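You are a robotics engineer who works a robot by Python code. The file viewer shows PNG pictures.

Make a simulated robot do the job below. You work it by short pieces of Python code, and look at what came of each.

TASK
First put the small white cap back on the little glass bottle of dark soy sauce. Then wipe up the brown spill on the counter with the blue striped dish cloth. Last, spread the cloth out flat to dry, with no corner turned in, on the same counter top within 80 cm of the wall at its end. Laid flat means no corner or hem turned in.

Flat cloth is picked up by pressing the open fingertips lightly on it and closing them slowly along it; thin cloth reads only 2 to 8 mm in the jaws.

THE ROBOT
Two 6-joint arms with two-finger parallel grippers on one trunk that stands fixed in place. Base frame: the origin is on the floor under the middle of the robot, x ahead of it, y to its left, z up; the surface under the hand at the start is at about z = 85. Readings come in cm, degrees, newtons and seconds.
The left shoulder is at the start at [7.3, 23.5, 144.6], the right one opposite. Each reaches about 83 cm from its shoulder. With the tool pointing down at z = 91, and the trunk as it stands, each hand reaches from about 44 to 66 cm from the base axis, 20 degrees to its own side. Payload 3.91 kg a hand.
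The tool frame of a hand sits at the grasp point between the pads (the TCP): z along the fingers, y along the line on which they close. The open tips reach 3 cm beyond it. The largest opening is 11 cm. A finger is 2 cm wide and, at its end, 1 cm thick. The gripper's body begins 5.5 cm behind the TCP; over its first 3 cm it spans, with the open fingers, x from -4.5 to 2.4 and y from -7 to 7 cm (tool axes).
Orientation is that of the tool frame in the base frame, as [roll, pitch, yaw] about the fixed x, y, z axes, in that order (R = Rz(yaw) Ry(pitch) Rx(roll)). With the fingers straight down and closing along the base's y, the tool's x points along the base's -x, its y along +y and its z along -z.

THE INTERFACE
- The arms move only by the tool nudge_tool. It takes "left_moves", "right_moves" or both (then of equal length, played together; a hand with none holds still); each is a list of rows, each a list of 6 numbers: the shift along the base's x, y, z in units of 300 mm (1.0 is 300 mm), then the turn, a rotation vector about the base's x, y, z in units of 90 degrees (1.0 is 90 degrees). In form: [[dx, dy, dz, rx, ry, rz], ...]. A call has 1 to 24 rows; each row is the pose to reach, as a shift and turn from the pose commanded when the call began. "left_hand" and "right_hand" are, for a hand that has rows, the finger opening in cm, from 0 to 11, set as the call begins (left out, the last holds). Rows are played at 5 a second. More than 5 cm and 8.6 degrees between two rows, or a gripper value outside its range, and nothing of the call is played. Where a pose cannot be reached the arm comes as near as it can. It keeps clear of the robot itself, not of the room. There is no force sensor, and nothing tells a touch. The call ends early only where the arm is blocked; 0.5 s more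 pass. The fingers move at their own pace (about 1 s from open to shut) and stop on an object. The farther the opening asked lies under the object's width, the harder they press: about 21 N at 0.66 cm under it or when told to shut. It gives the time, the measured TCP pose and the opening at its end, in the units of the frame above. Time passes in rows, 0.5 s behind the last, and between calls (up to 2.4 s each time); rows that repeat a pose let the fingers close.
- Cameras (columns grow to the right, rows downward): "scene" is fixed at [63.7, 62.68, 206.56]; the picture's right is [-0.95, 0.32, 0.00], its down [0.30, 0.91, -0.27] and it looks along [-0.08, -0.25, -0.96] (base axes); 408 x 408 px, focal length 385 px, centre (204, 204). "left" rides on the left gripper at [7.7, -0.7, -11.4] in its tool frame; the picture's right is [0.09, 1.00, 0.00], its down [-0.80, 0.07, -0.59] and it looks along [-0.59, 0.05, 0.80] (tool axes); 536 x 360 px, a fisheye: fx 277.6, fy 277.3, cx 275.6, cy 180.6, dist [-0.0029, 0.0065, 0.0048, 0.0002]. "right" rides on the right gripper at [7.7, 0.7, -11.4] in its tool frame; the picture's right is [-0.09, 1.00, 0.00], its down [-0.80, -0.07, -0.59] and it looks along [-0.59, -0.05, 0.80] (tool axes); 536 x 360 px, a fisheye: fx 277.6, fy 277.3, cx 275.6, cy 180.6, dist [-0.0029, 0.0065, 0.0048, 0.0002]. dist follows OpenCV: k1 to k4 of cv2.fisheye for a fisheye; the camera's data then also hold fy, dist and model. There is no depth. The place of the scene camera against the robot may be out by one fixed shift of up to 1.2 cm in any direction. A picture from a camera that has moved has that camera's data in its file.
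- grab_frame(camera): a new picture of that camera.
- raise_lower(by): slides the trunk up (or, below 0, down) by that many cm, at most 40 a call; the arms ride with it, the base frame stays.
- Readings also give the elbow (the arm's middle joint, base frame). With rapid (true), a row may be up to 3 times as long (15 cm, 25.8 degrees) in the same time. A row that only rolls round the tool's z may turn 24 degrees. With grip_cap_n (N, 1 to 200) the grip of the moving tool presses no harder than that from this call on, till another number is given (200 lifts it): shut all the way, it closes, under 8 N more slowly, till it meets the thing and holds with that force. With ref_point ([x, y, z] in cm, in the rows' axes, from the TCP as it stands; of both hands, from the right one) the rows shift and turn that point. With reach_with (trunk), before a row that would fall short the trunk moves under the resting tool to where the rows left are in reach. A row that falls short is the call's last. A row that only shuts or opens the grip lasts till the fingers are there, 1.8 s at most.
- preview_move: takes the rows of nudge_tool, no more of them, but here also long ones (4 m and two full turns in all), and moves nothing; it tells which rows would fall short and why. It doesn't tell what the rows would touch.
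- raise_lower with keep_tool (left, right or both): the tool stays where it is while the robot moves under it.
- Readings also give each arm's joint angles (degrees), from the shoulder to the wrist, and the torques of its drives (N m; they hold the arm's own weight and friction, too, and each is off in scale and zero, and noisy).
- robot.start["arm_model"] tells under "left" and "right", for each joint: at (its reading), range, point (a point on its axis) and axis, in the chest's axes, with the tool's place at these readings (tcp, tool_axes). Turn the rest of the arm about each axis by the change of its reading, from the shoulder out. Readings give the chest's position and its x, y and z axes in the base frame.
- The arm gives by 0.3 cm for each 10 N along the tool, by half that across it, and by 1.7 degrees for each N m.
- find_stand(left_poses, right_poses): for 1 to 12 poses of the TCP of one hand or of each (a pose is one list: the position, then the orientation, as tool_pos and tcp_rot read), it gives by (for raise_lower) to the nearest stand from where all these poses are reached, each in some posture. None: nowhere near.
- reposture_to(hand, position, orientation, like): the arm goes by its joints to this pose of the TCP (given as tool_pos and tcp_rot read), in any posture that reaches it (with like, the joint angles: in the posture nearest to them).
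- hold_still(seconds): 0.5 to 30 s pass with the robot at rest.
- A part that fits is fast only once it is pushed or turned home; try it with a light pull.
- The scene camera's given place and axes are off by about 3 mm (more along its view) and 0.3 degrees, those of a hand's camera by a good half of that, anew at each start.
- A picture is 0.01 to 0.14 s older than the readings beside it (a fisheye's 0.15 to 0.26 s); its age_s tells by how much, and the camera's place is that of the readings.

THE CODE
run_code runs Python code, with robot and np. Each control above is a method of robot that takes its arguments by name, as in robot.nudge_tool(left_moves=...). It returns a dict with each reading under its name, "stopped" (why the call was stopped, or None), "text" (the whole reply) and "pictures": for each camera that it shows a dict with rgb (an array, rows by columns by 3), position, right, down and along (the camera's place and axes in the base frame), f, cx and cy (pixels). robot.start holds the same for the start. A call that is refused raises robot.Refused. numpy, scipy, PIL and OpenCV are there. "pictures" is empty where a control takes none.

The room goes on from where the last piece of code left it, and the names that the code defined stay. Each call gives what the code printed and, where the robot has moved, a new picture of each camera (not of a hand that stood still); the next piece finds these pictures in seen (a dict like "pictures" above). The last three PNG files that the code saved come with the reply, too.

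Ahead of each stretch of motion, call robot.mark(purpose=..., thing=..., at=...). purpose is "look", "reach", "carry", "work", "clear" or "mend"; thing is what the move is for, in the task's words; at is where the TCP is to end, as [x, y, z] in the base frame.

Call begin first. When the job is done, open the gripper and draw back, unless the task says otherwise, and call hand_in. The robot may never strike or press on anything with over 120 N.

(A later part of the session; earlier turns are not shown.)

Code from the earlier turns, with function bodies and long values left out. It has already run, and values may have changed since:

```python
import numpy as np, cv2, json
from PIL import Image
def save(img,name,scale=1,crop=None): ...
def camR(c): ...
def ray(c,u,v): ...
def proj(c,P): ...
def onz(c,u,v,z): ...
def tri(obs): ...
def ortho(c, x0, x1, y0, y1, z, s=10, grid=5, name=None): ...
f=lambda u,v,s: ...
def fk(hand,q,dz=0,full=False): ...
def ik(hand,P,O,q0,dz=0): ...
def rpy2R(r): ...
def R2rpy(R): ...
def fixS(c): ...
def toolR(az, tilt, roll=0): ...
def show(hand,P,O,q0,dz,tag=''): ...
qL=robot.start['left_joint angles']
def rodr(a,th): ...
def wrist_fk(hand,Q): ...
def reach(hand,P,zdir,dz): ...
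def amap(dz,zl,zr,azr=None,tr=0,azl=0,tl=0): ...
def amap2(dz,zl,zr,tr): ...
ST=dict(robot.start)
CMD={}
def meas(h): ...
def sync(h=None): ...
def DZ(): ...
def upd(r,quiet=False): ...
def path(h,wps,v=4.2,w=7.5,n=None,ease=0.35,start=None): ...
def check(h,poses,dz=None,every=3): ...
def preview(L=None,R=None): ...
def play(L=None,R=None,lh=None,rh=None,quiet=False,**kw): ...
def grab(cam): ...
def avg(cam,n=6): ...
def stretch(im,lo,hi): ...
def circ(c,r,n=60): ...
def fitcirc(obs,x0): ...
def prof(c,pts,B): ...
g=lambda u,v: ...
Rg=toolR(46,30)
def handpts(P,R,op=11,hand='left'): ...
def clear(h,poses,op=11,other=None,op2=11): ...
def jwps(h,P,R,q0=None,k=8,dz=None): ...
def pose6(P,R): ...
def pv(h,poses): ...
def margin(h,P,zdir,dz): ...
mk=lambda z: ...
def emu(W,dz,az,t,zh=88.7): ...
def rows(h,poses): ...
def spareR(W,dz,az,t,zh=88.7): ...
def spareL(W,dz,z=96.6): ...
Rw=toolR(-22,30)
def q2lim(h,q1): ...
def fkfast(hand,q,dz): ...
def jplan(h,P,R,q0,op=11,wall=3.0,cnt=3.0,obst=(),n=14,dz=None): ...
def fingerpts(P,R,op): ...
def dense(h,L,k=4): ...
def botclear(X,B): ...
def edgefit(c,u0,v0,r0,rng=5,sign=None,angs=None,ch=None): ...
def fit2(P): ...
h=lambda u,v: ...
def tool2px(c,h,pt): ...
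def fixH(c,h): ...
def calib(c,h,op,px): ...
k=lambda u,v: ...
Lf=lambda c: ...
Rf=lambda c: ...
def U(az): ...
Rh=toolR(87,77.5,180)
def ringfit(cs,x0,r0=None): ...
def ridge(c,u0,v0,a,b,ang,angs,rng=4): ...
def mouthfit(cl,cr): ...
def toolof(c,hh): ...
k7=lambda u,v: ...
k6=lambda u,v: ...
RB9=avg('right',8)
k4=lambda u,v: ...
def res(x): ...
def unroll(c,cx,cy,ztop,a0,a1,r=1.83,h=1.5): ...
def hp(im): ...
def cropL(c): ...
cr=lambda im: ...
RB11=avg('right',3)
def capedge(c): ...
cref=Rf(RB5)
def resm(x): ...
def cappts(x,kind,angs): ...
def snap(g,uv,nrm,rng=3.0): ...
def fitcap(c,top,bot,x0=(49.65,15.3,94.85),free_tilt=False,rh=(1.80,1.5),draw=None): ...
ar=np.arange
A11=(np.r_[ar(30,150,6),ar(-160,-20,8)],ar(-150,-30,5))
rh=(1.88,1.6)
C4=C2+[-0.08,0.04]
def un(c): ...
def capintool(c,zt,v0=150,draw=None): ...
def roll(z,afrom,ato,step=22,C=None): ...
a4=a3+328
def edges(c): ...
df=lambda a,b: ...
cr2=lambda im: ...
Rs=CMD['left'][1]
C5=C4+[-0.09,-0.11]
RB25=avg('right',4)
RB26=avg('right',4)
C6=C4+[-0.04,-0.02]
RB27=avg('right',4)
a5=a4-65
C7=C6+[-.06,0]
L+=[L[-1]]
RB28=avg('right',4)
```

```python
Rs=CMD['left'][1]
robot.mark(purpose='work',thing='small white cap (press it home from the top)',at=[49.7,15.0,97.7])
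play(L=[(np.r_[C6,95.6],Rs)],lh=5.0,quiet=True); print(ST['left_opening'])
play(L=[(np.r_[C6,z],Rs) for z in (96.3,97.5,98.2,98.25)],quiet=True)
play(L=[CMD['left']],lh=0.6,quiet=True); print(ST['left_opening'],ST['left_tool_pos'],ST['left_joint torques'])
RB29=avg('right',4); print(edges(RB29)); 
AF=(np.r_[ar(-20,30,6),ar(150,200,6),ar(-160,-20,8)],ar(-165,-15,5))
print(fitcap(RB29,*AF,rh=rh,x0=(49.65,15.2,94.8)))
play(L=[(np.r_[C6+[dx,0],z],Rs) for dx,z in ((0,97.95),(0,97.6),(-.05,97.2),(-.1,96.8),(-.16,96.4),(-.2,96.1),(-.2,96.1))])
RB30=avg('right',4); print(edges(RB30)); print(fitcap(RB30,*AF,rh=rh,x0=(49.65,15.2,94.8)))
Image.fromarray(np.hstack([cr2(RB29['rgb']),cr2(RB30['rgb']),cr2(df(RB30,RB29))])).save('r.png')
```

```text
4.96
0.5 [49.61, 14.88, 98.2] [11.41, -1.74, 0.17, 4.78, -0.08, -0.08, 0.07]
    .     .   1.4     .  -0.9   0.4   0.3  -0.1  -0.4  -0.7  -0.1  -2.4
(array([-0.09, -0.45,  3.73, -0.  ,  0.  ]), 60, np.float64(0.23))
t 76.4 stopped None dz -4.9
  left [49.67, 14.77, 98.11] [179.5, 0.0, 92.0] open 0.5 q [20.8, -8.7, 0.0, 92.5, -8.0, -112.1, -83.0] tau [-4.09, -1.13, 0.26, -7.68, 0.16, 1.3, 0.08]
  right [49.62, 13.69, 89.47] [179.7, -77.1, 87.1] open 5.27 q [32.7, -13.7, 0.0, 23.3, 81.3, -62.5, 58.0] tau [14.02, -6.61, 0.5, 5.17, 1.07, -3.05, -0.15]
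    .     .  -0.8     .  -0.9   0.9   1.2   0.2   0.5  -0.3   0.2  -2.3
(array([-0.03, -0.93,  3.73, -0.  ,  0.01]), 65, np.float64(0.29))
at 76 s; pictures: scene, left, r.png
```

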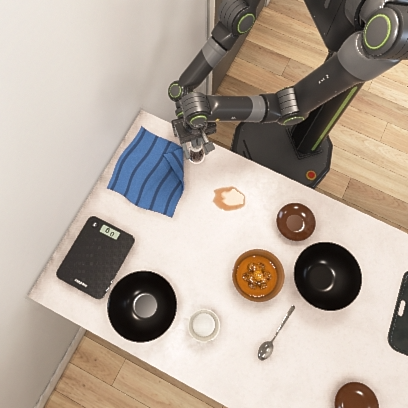

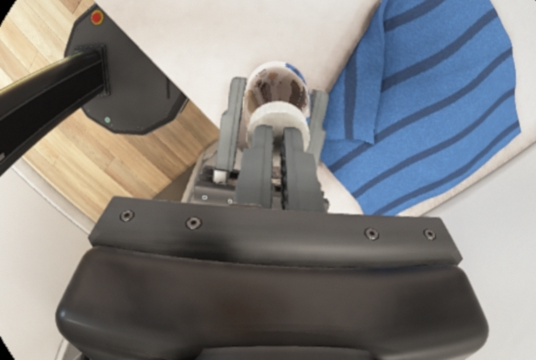

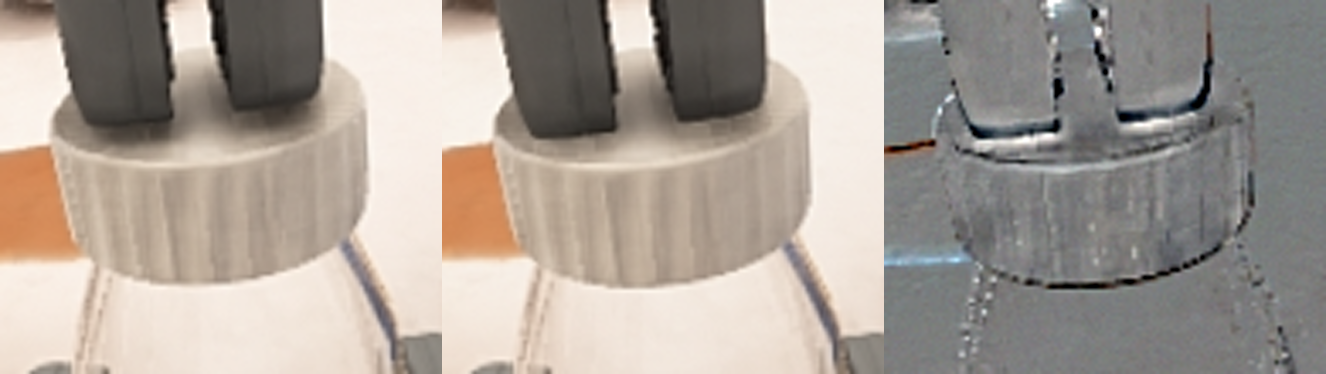

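```python
robot.mark(purpose='work',thing='small white cap (make sure it is tight)',at=[49.6,14.95,96.5])
a6=a5-180; C8=C6+[0.0,0.0]
play(L=[(np.r_[C6+[dx,0],z],Rs) for dx,z in ((-.12,96.9),(-.04,97.8),(0,98.4))],quiet=True)
play(L=roll(98.4,a6,157,23,C8),lh=4.7,quiet=True)
Rs=CMD['left'][1]
play(L=[(np.r_[C8,z],Rs) for z in (97.9,97.1,96.6,96.55)],quiet=True)
RB31=avg('right',3); print('open',edges(RB31))
play(L=[CMD['left']],lh=0,grip_cap_n=4)
RB32=avg('right',3); print('soft',edges(RB32))
play(L=[(np.r_[C8,96.5],toolR(157-a,0)) for a in (0,0,0,4,10,16,22,22)],lh=0,grip_cap_n=200)
RB33=avg('right',3); print('turned',edges(RB33))
Image.fromarray(np.hstack([cr2(RB31['rgb']),cr2(RB32['rgb']),cr2(RB33['rgb'])])).save('r.png')
```

```text
open     .     .     .     .  -1.6     .     .  -0.1   0.1  -0.7  -0.1     .
t 82.5 stopped None dz -5.0
  left [49.67, 14.94, 96.54] [-179.9, 0.3, -23.1] open 3.71 q [20.2, -8.7, 0.0, 90.8, -8.0, -110.4, 161.9] tau [12.06, -2.24, 0.07, 4.76, 0.01, -0.14, 0.08]
  right [49.62, 13.68, 89.48] [-180.0, -77.4, 87.2] open 5.27 q [31.7, -13.8, 0.0, 25.3, 80.4, -63.2, 58.9] tau [13.32, -4.73, 0.49, 5.16, 0.62, -0.44, 0.04]
soft   0.8     .  -0.8     .  -0.8     .     .   2.5   0.1  -0.6   0.1     .
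t 84.3 stopped None dz -5.0
  left [49.7, 15.02, 96.53] [-179.9, 0.5, -44.6] open 3.66 q [20.3, -8.6, 0.0, 90.5, -8.0, -110.3, 140.4] tau [11.77, -2.77, 0.22, 4.09, 0.28, 0.18, 0.06]
  right [49.66, 13.67, 89.48] [-179.5, -77.4, 85.9] open 5.27 q [31.3, -13.9, 0.0, 25.8, 80.5, -62.6, 59.2] tau [13.2, -5.17, 0.68, 4.92, 0.5, -0.83, -0.08]
turned     .   2.4     .     .  -1.5     .   2.2  -0.1  -0.2  -0.7  -0.3     .
at 84 s; pictures: scene, left, r.png
```

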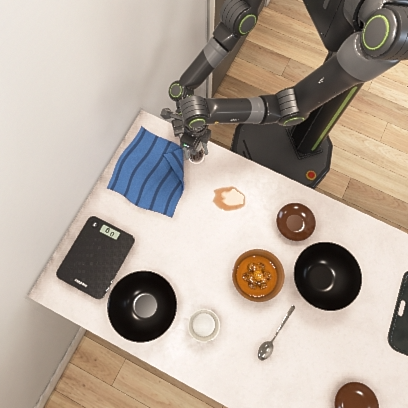

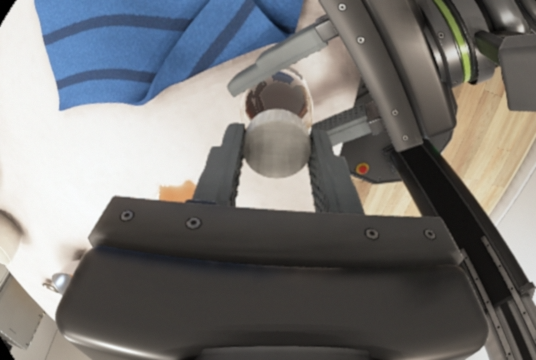

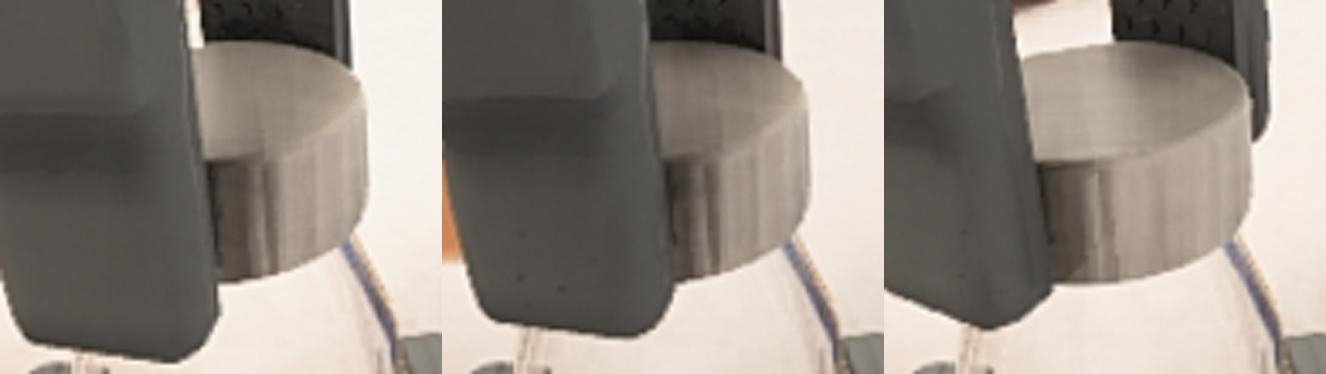

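```python
play(L=[(np.r_[C8,96.45],toolR(135-a,0)) for a in np.arange(6,161,8)])
RB34=avg('right',3); print(edges(RB34))
if ST['left_joint torques'][6]>-0.2:
    play(L=[(np.r_[C8,96.45],toolR(-23-a,0)) for a in np.arange(8,145,8)])
    RB35=avg('right',3); print(edges(RB35))
    Image.fromarray(np.hstack([cr2(RB34['rgb']),cr2(RB35['rgb']),cr2(df(RB35,RB9))])).save('r.png')
```

```text
t 88.6 stopped None dz -4.9
  left [49.83, 14.94, 96.51] [-179.9, 0.3, 157.3] open 3.66 q [19.8, -8.5, 0.0, 91.0, -7.6, -109.6, -17.7] tau [10.14, -2.23, 0.14, 4.38, -0.21, -0.47, -0.01]
  right [49.6, 13.72, 89.47] [179.8, -77.4, 87.1] open 5.27 q [31.5, -13.9, 0.0, 25.6, 80.3, -62.9, 59.0] tau [13.18, -3.63, 0.72, 4.44, 0.43, -0.5, -0.07]
    .     .     .     .  -0.8     .     .     .  -0.5  -1.3   0.0     .
t 92.6 stopped None dz -4.9
  left [49.78, 14.94, 96.5] [179.7, 0.4, 13.7] open 3.65 q [20.1, -8.4, 0.0, 90.6, -7.3, -110.2, -161.2] tau [11.69, -1.06, 0.16, 5.3, -0.25, -0.02, 0.05]
  right [49.66, 13.72, 89.46] [-179.9, -77.3, 86.4] open 5.27 q [31.3, -14.0, 0.0, 25.9, 80.3, -62.6, 59.2] tau [12.81, -3.65, 0.36, 4.64, 0.44, -0.74, -0.14]
    .     .     .     .   2.6   0.4   0.1     .     .     .     .  -2.5
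at 93 s; pictures: scene, left, r.png
```

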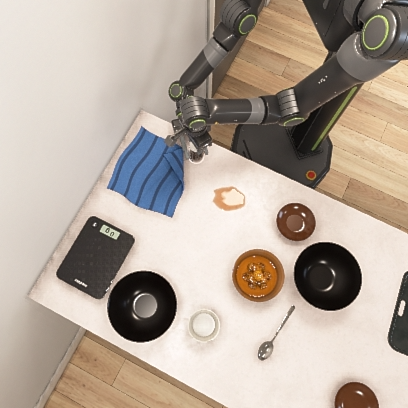

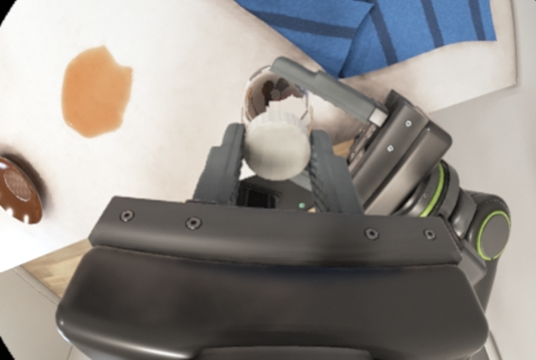

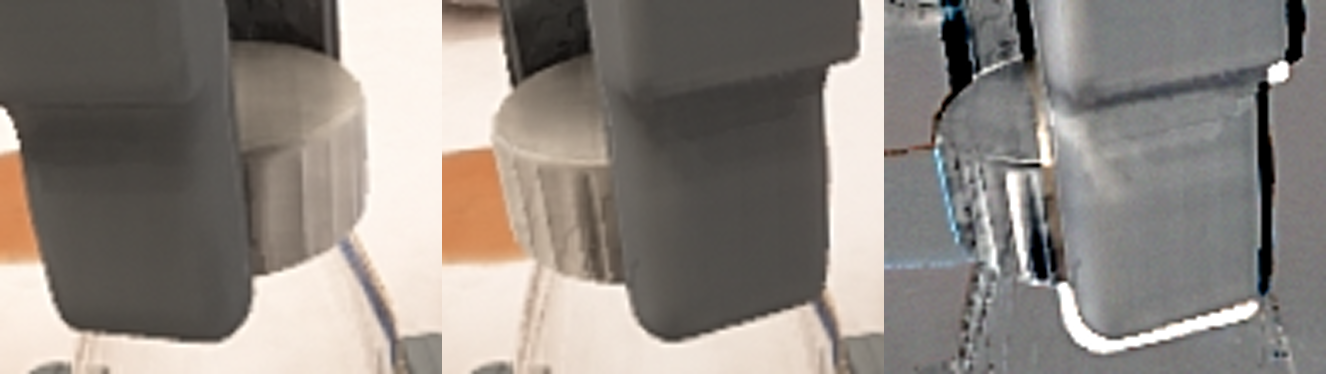

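```python
a7=-167
play(L=[(np.r_[C8,96.45],toolR(a7,0))]*2,quiet=True); RB36=avg('right',6)
play(L=[(np.r_[C8,96.45],toolR(a7-a,0)) for a in (6,6,6)]); RB37=avg('right',6)
def un2(c): cc=dict(cref); cc['rgb']=c['rgb']; return unroll(cc,49.63,15.24,94.80,-185,-85,r=1.88,h=1.6)
ims=[un2(c) for c in (RB36,RB37)]
save(np.vstack(ims+[hp(i) for i in ims]),'u.png',2.5)
```

```text
t 93.7 stopped None dz -4.9
  left [49.75, 14.95, 96.44] [-180.0, 0.4, 7.2] open 3.65 q [20.2, -8.5, 0.0, 90.6, -7.4, -110.3, -167.8] tau [11.54, -2.03, 0.18, 4.61, -0.09, 0.19, 0.01]
  right [49.65, 13.7, 89.46] [-179.7, -77.4, 86.6] open 5.27 q [31.6, -13.9, 0.0, 25.3, 80.5, -62.9, 58.9] tau [13.4, -4.71, 0.54, 4.48, 0.43, -0.93, -0.02]
at 94 s; pictures: scene, left, u.png
```

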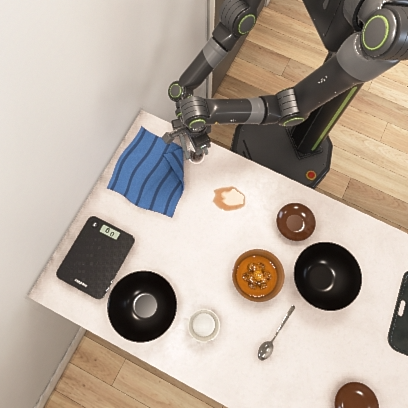

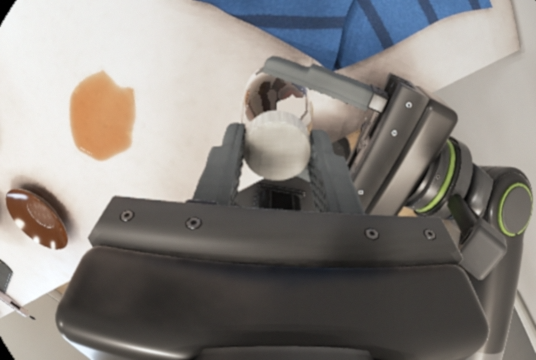

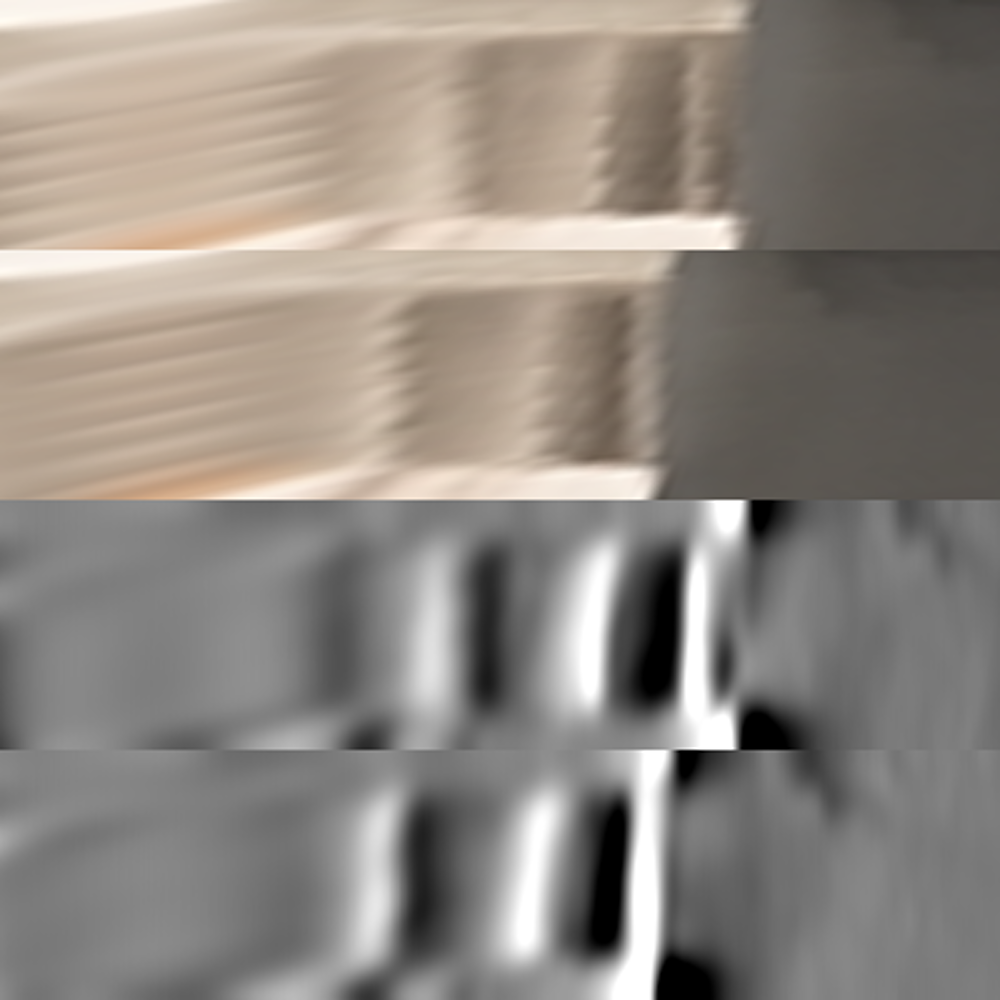

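```python
robot.mark(purpose='clear',thing='small white cap and little glass bottle',at=[44.8,0.3,101.0])
play(L=[CMD['left']],lh=7.6,quiet=True); print(ST['left_opening'])
RB38=avg('right',3); print(edges(RB38))
Pr=CMD['right'][0]
Rc=[CMD['right']]*3+path('right',[(Pr-5.0*Rh[:,2]+[0,0,0.2],Rh),(np.array([47.8,4.6,94.0]),toolR(81,78,180)),(np.array([44.8,0.3,101.0]),toolR(70,79,180))],v=2.8)
Lc=roll(96.45,a7-6,-22,20,C8)+path('left',[(np.r_[C8,96.5],Rw)],start=(np.r_[C8,96.45],toolR(-22,0)),w=7)
n=max(len(Lc),len(Rc)); Lc+=[Lc[-1]]*(n-len(Lc)); Rc+=[Rc[-1]]*(n-len(Rc)); print(n)
clear('left',Lc,7.6,Rc,9); clear('right',Rc,9); t=robot.preview_move(left_moves=rows('left',Lc),right_moves=rows('right',Rc))['text']; print(t)
print(np.round([botclear(fingerpts(p,R,9),np.array([49.8,15.3])) for p,R in Rc],1))
Image.fromarray(cr2(RB38['rgb'])).save('r.png')
```

```text
7.67
    .     .     .     .     .   0.4   0.1     .     .     .     .  -2.5
16
left wall 17.5 counter 8.3 other 1.8 @0
right wall 2.7 counter 1.0 
every row is in reach
[ 1.7  1.7  1.7  1.7  1.9  3.5  5.3  7.4  9.4 11.2 12.6 13.  13.  13.
 13.  13. ]
at 95 s; pictures: scene, left, r.png
```

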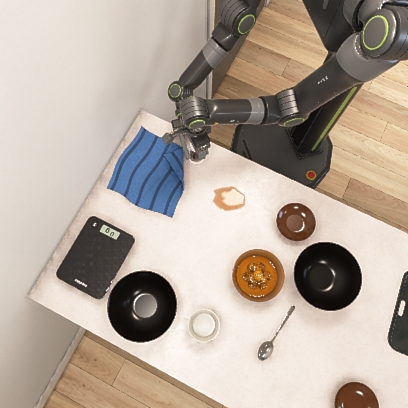

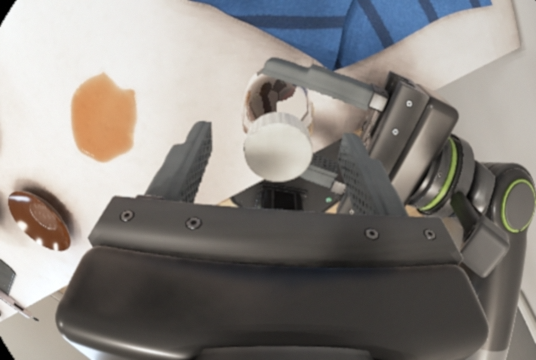

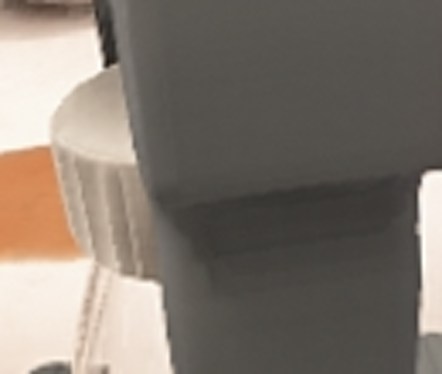

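```python
Rc=[CMD['right']]*2+Rc[:-2]
play(L=Lc,R=Rc,rh=9.0)
RB39=avg('right',4); LB39=avg('left',3)
save(RB39['rgb'],'r.png',6,(210,50,370,200)); save(LB39['rgb'],'l.png',2)
print(proj(Lf(LB39),[49.75,15.1,95.0]),proj(Lf(LB39),[49.75,15.1,85.0]))
```

```text
t 98.8 stopped None dz -5.1
  left [49.74, 14.98, 96.46] [180.0, 30.2, 158.3] open 7.67 q [4.3, -8.8, 0.0, 105.6, 2.2, -81.5, -22.0] tau [8.01, -2.78, 0.13, 5.24, 0.12, 0.36, 0.08]
  right [44.76, 0.4, 101.17] [179.9, -78.8, 69.8] open 8.96 q [-1.9, -11.2, 0.0, 95.6, 65.9, -72.4, 97.3] tau [7.15, -4.29, 0.52, 6.71, 0.82, 0.32, -0.05]
[285.01723016 147.08777924] [288.28805113  32.31179167]
at 99 s; pictures: scene, right, left, r.png, l.png
```

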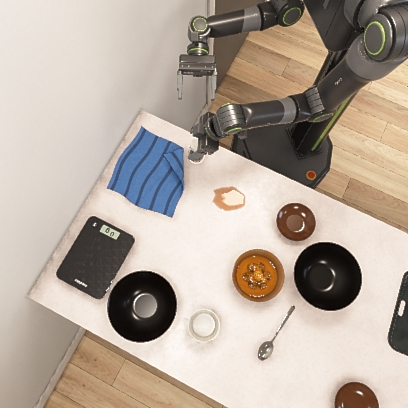

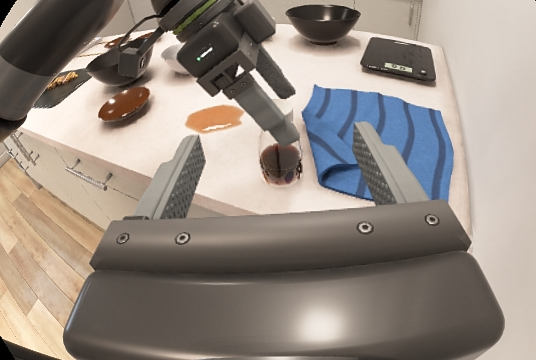

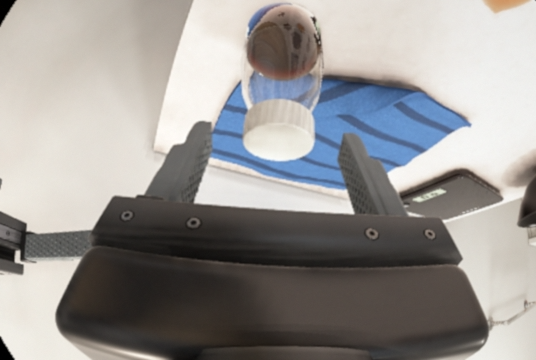

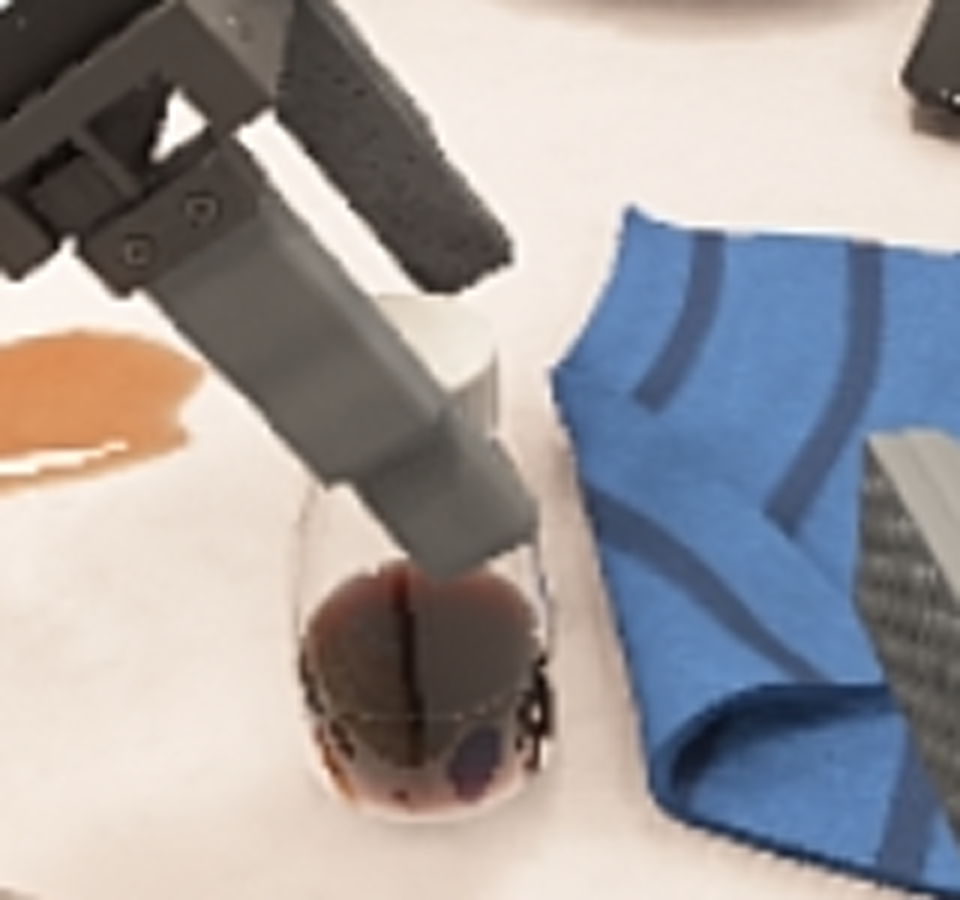

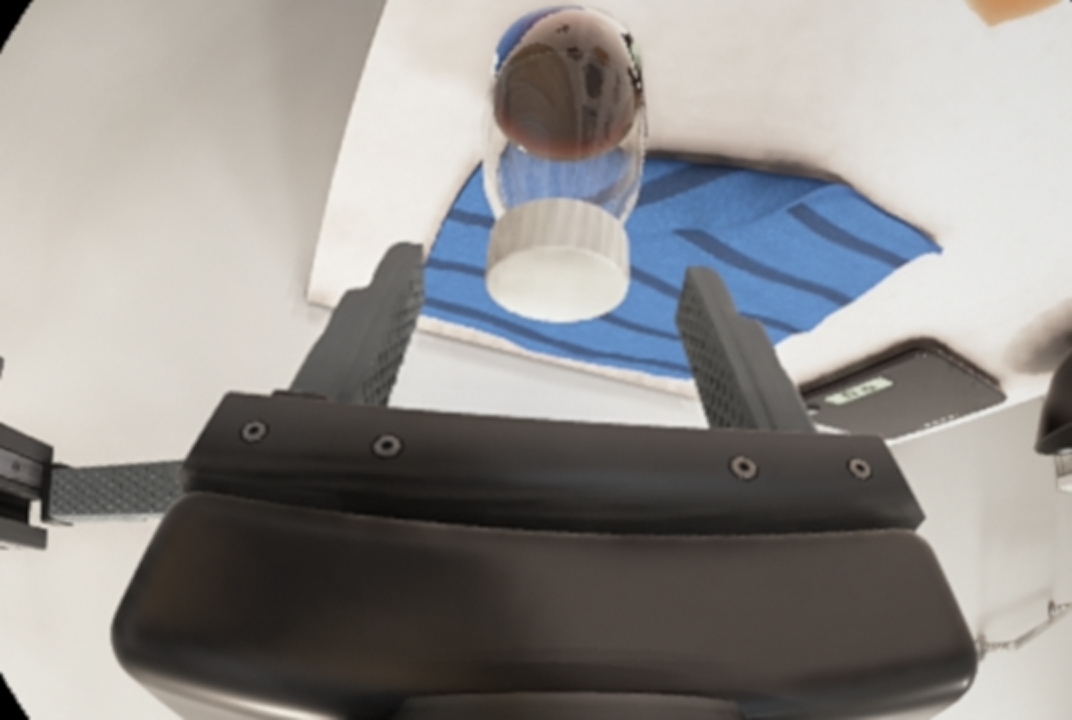

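```python
robot.mark(purpose='reach',thing='little glass bottle of soy sauce',at=[49.74,14.98,90.5])
upd(robot.raise_lower(by=-5.9))
for k_ in ('left','right'): CMD[k_]=(CMD[k_][0]+[0,0,-5.9],CMD[k_][1])
play(L=[CMD['left']],lh=0)
LB40=avg('left',2); save(LB40['rgb'],'l.png',2)
CMD['left']=(np.array(ST['left_tool_pos']),CMD['left'][1]); zg=CMD['left'][0][2]; p0=CMD['left'][0]
B1=np.array([53.8,72.2])
Lc=path('left',[(np.r_[p0[:2]+[0,.8],94.0],Rw),(np.r_[51,30,98.5],toolR(-4,30)),(np.r_[53,62,99.3],toolR(36,30)),(np.r_[B1+[-.2,-.8],95.5],Rg),(np.r_[B1,zg+.9],Rg)],v=4.0)
Lc+=[(np.r_[B1,zg+.35],Rg),(np.r_[B1,zg-.05],Rg)]; print(len(Lc)); preview(Lc)
```

```text
t 100.1 stopped None dz -10.9
  left [49.63, 14.97, 90.7] [180.0, 30.2, 158.3] open 7.67 q [4.4, -9.0, 0.0, 105.9, 2.0, -81.8, -22.1] tau [7.54, -2.33, 0.22, 4.95, 0.19, 0.47, 0.06]
  right [44.76, 0.41, 95.21] [180.0, -78.8, 69.7] open 8.96 q [-1.8, -11.2, 0.0, 95.5, 65.9, -72.4, 97.4] tau [7.13, -3.67, 0.56, 6.14, 0.87, 0.34, -0.07]
t 101.5 stopped None dz -10.9
  left [49.62, 14.8, 90.58] [-179.9, 30.0, 158.3] open 5.32 q [4.3, -8.9, 0.0, 105.7, 2.1, -81.8, -22.0] tau [8.4, -2.94, 0.17, 5.54, 0.22, 0.41, 0.07]
  right [44.77, 0.38, 95.16] [179.8, -78.8, 69.9] open 8.96 q [-1.8, -11.1, 0.0, 95.5, 65.9, -72.3, 97.4] tau [6.57, -4.69, 0.45, 6.53, 0.79, 0.22, 0.01]
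21
every row is in reach
at 102 s; pictures: scene, right, left, l.png
```

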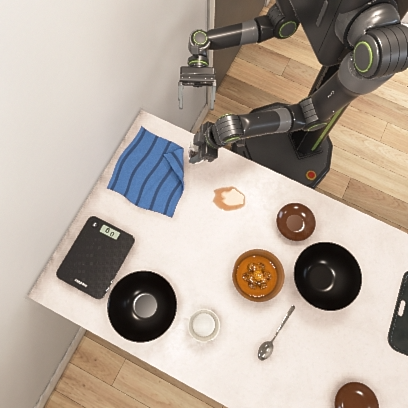

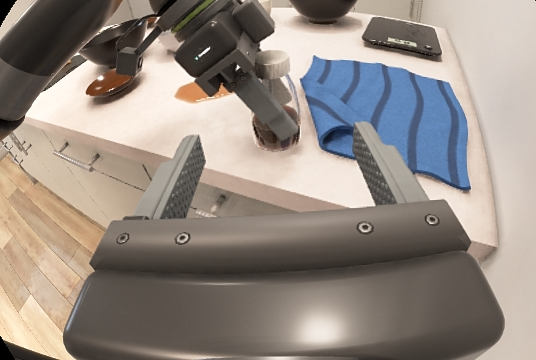

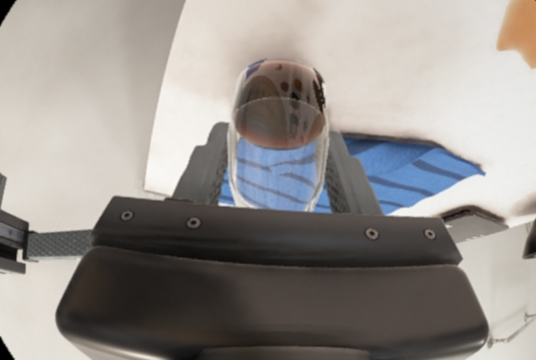

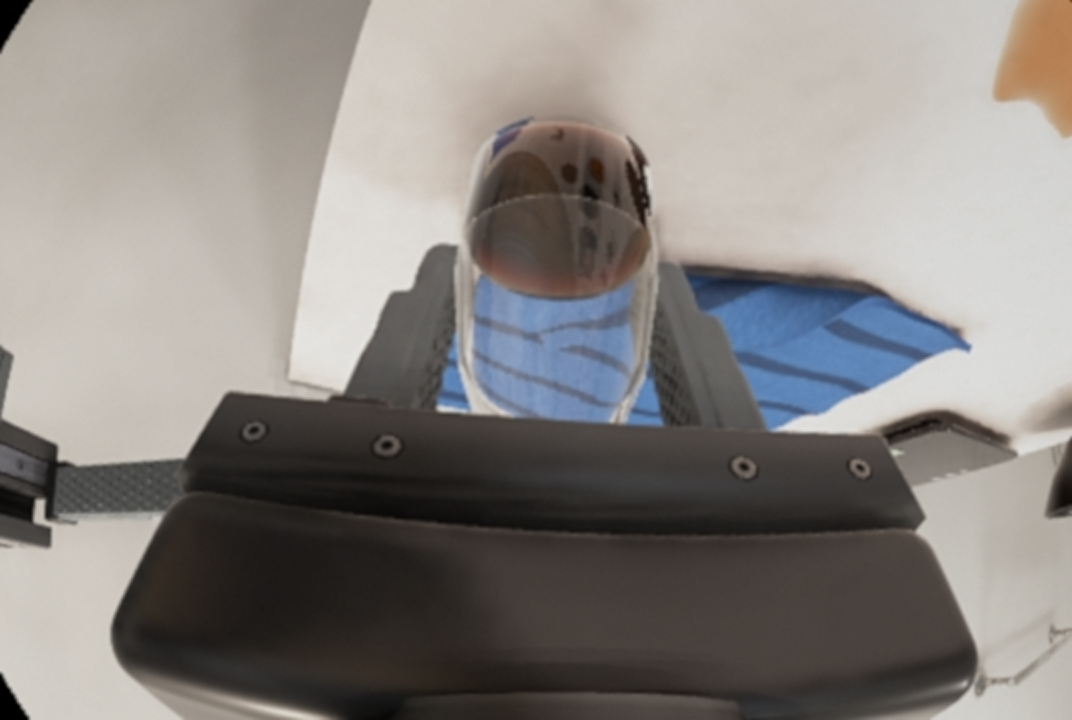

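```python
robot.mark(purpose='carry',thing='little glass bottle of soy sauce (back to its place)',at=[53.8,72.2,90.55])
play(L=Lc)
LB41=avg('left',2); save(LB41['rgb'],'l.png',2)
O_=np.array([62.9,-8.1]); EU=np.array([-1,1])/2**.5; EV=np.array([1,1])/2**.5
def XY(u,v): return O_+u*EU+v*EV
def UV(p): d=np.asarray(p)[:2]-O_; return np.array([d@EU,d@EV])
def orthoUV(c,u0=-3,u1=68,v0=-4,v1=42,z=85.2,s=16,name=None,grid=5):
    us=u1-np.arange(int((u1-u0)*s))/s; vs=v1-np.arange(int((v1-v0)*s))/s; V,Uu=np.meshgrid(vs,us,indexing='ij')
    P=np.stack([O_[0]+Uu*EU[0]+V*EV[0],O_[1]+Uu*EU[1]+V*EV[1],np.full_like(V,z)],-1); uv=proj(c,P).astype(np.float32)
    im=cv2.remap(c['rgb'],uv[...,0],uv[...,1],cv2.INTER_CUBIC)
    if grid:
        ov=im.copy()
        for v in np.arange(np.ceil(v0/grid)*grid,v1,grid): r=int(round((v1-v)*s)); cv2.line(ov,(0,r),(im.shape[1],r),(0,160,0),1)
        for u in np.arange(np.ceil(u0/grid)*grid,u1,grid): q=int(round((u1-u)*s)); cv2.line(ov,(q,0),(q,im.shape[0]),(0,160,0),1)
        im=cv2.addWeighted(ov,.35,im,.65,0)
        for v in np.arange(np.ceil(v0/grid)*grid,v1,grid): cv2.putText(im,'v%g'%v,(2,int((v1-v)*s)-2),0,.45,(255,0,0),1)
        for u in np.arange(np.ceil(u0/grid)*grid,u1,grid): cv2.putText(im,'u%g'%u,(int((u1-u)*s)+2,12),0,.45,(255,0,0),1)
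    if name: Image.fromarray(im).save(name)
    return im
S3=avg('scene',6); orthoUV(S3,name='o.png'); RC0=avg('right',4); save(RC0['rgb'],'r.png',2.5)
```

```text
t 106.1 stopped None dz -11.0
  left [53.99, 72.52, 90.62] [179.9, 30.2, -134.0] open 5.32 q [29.2, 48.6, 0.0, 32.2, 36.2, -47.7, 15.7] tau [11.73, 13.01, 0.21, 3.78, -0.07, 0.33, 0.1]
  right [44.74, 0.39, 95.13] [179.8, -78.7, 69.9] open 8.96 q [-1.9, -10.9, 0.0, 95.6, 66.2, -72.3, 97.4] tau [7.32, -4.72, 0.6, 6.49, 0.77, 0.21, -0.04]
at 106 s; pictures: scene, left, l.png, o.png, r.png
```

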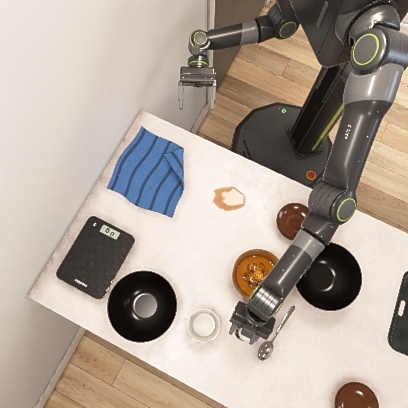

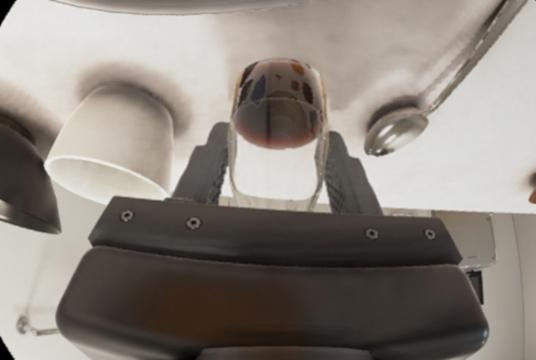

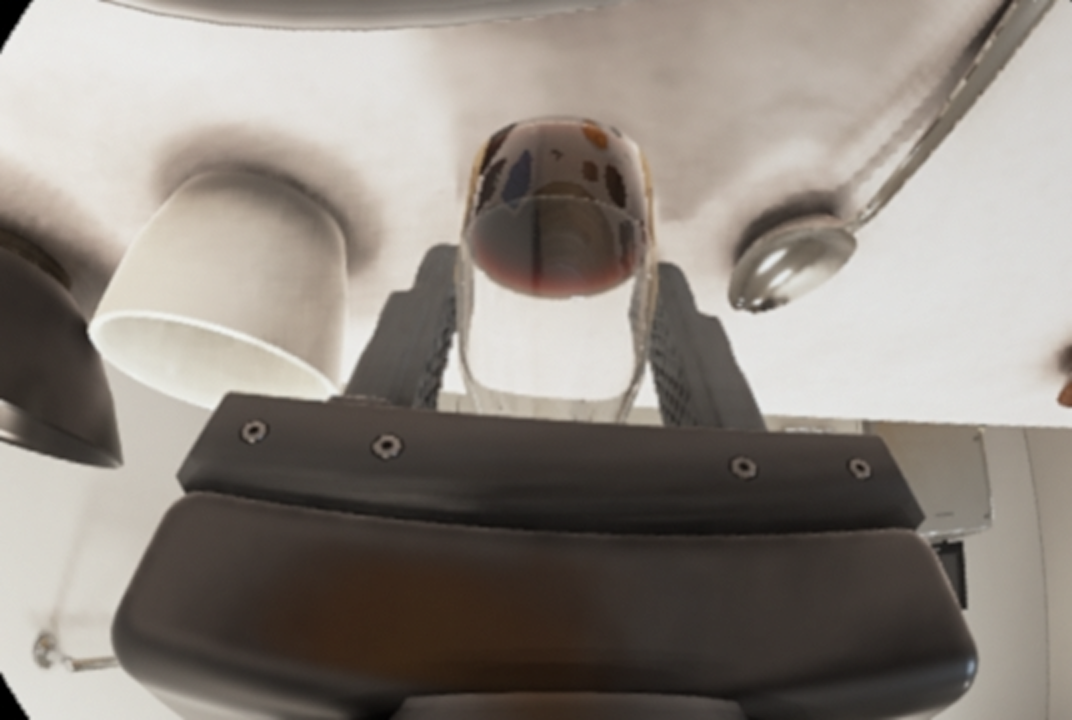

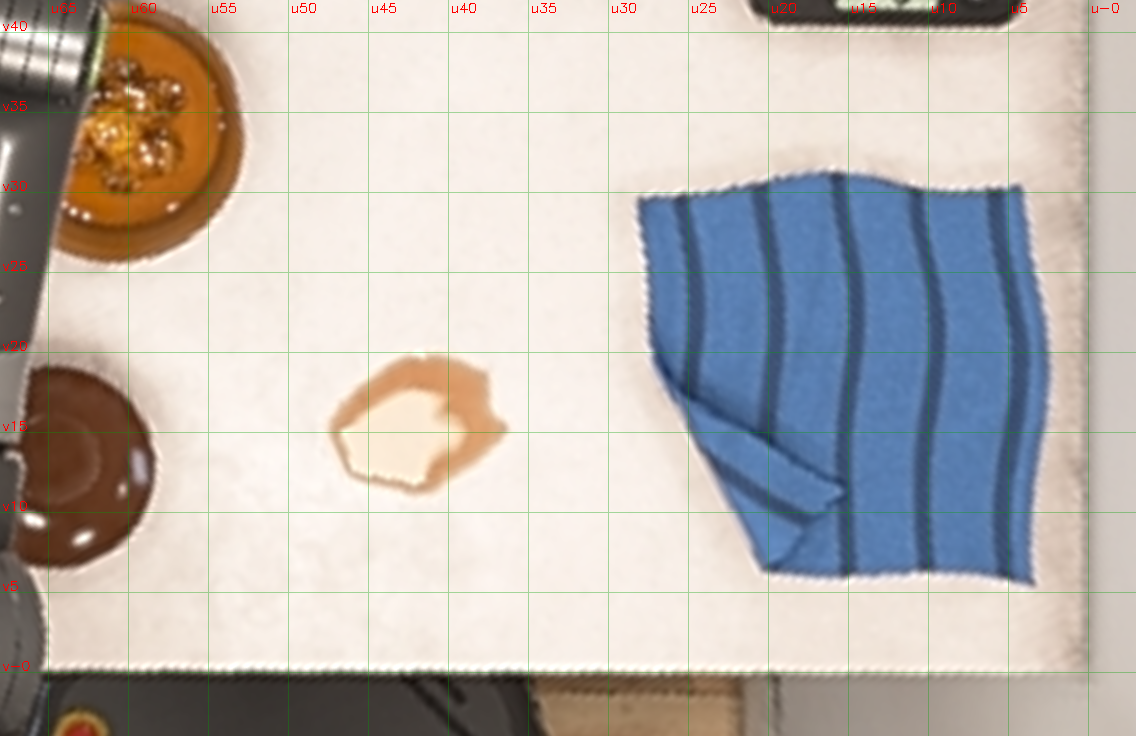

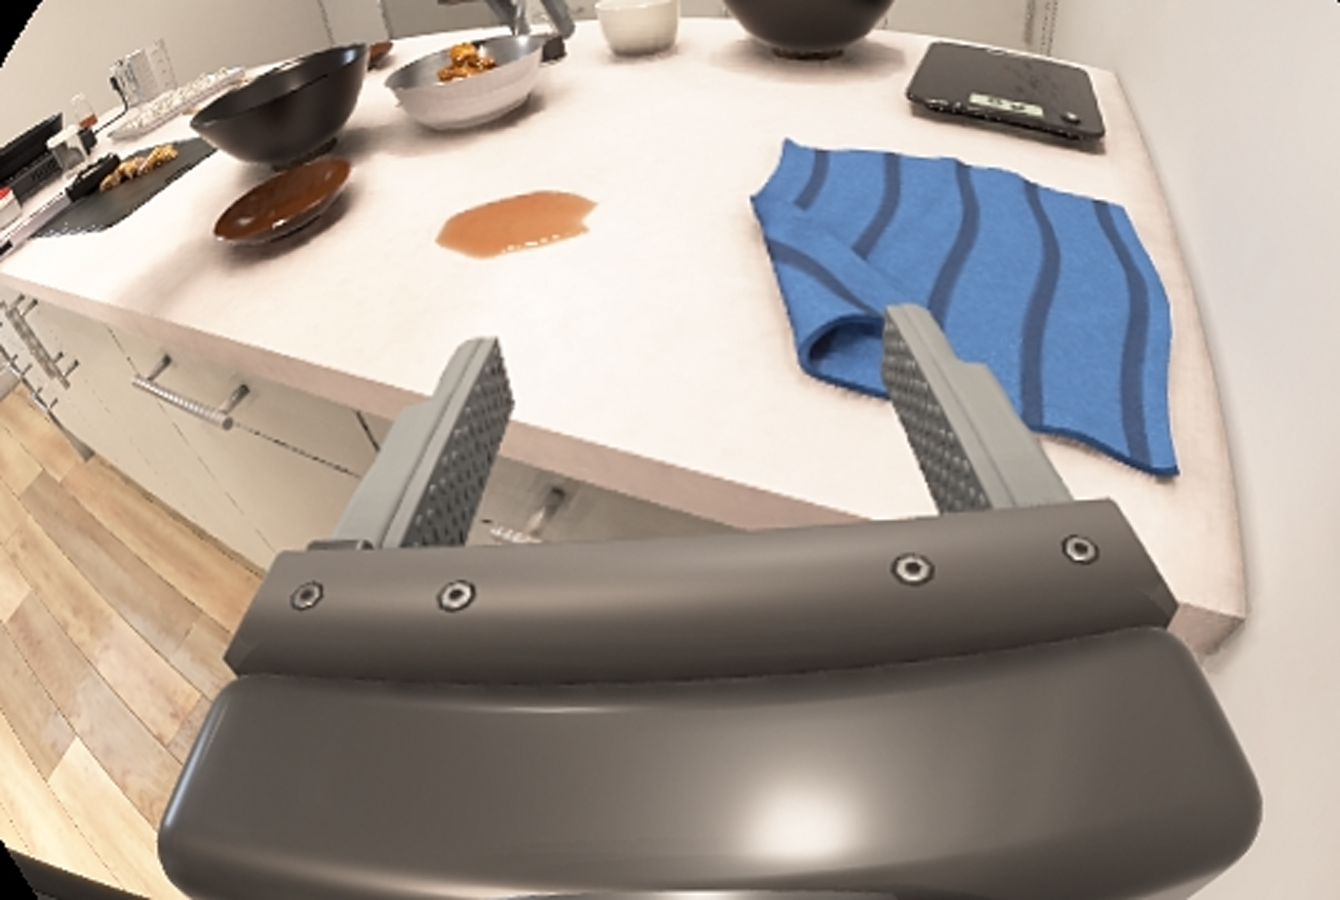

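```python
Pb=CMD['left'][0]
robot.mark(purpose='clear',thing='little glass bottle of soy sauce',at=list(map(float,Pb-10*Rg[:,2])))
play(L=[CMD['left']],lh=7.8,quiet=True); print(ST['left_opening'])
L1=path('left',[(Pb-9.5*Rg[:,2],Rg),(np.array([46.5,62.5,102.0]),toolR(38,28))],v=3.8)
clb=[botclear(fingerpts(p,R,7.8)-[0,0,.6],np.array([54,72.5])) for p,R in dense('left',L1)]; print(min(clb))
play(L=L1,quiet=True); LB42=avg('left',4); save(LB42['rgb'],'l.png',7,(220,20,340,160))
RW=toolR(-45,0); A=XY(21,20)
robot.mark(purpose='reach',thing='blue striped dish cloth',at=[float(A[0]),float(A[1]),88.2])
L=path('left',[(np.array([54,44,99.5]),toolR(0,16)),(np.r_[A+[-1,2.5],93],toolR(-41,2)),(np.r_[A,89.3],RW)],v=4.4,w=8)+[(np.r_[A,z],RW) for z in (88.7,88.35,88.15,88.15)]
check('left',L,every=4); preview(L)
for uv in ((35,17),(48,17),(48,13),(36,13)): show('left',np.r_[XY(*uv),88.1],RW,qL,DZ(),str(uv))
```

```text
7.8
1.0918183336324119
0 [ 46.9  61.6 102. ] q [  2.  65.   0.  90.  47. -71.  40.] err 0.00 elbow [ 11.  55. 119.]
4 [ 52.3  48.3 100.3] q [ 15.  47.   0.  93.  43. -89.  14.] err 0.00 elbow [ 18.  49. 111.]
8 [57.7 33.3 97.2] q [  29.   23.    0.   84.   25. -103.  -15.] err 0.00 elbow [ 27.  36. 107.]
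12 [62.  21.4 90.2] q [ 40.   6.   0.  57.   8. -95. -38.] err 0.00 elbow [ 33.  24. 108.]
16 [62.2 20.9 88.2] q [ 41.   5.   0.  51.   7. -91. -39.] err 0.00 elbow [ 33.  24. 109.]
17 [62.2 20.9 88.2] q [ 41.   5.   0.  51.   7. -91. -39.] err 0.00 elbow [ 33.  24. 109.]
every row is in reach
(35, 17) left dz -10.949999999999989 q [  19.   12.    0.   86.   13. -104.  -41.] err 0.00 elbow [ 22.  30. 102.] wrist [ 50.  29. 107.]
(48, 17) left dz -10.949999999999989 q [   4.   28.    0.  100.   28. -102.  -40.] err 0.00 elbow [ 12.  40. 103.] wrist [ 41.  38. 107.]
(48, 13) left dz -10.949999999999989 q [  -0.   24.    0.  107.   25. -105.  -38.] err 0.00 elbow [ 10.  38. 101.] wrist [ 38.  35. 107.]
(36, 13) left dz -10.949999999999989 q [  13.    8.    0.   94.    9. -107.  -41.] err 0.00 elbow [ 18.  28. 100.] wrist [ 47.  27. 107.]
at 110 s; pictures: scene, left, l.png
```

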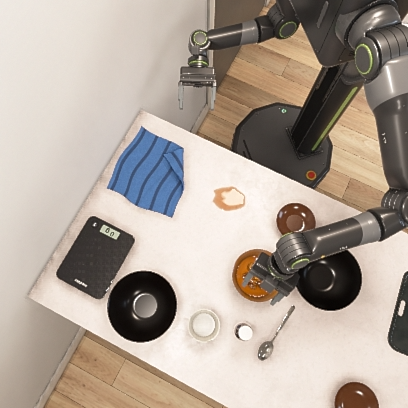

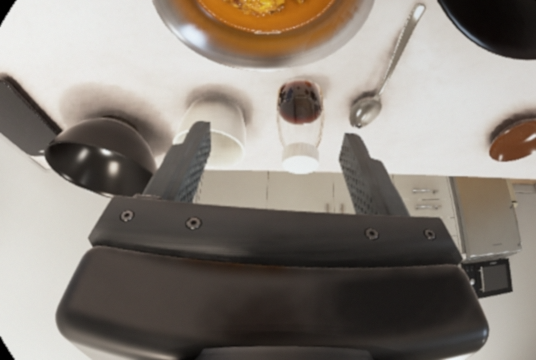

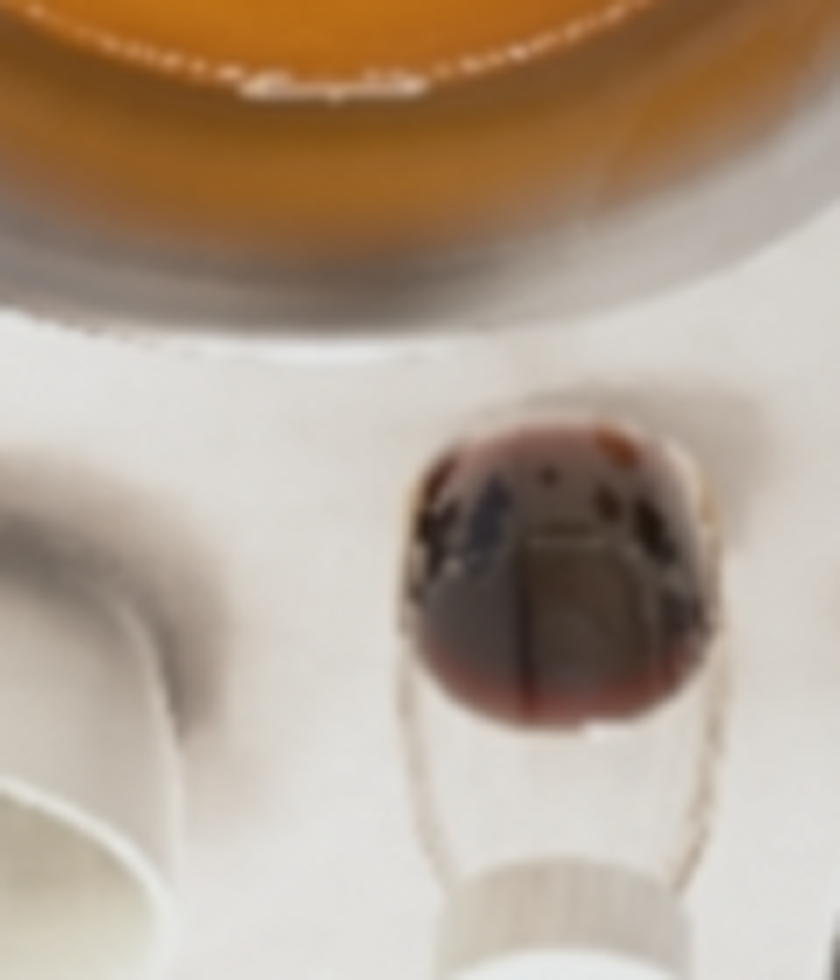

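```python
p,R=CMD['left']; print(p,ST['left_tool_pos'])
play(L=L,lh=3.0)
RC1=avg('right',3); LC4=avg('left',2); save(RC1['rgb'],'r.png',4,(240,20,500,200)); save(LC4['rgb'],'l.png',2)
```

```text
[ 46.5  62.5 102. ] [46.57, 62.58, 102.14]
t 113.5 stopped None dz -10.8
  left [62.21, 21.08, 88.33] [179.9, 0.3, 135.1] open 3.03 q [40.1, 4.8, 0.0, 53.8, 7.1, -92.4, -38.4] tau [16.79, 1.55, 0.17, 4.18, 0.04, 0.02, 0.11]
  right [44.72, 0.34, 95.14] [179.8, -78.8, 70.0] open 8.96 q [-1.9, -11.2, 0.0, 95.7, 65.9, -72.4, 97.3] tau [7.14, -3.69, 0.31, 6.21, 0.82, 0.28, -0.03]
at 114 s; pictures: scene, left, r.png, l.png
```

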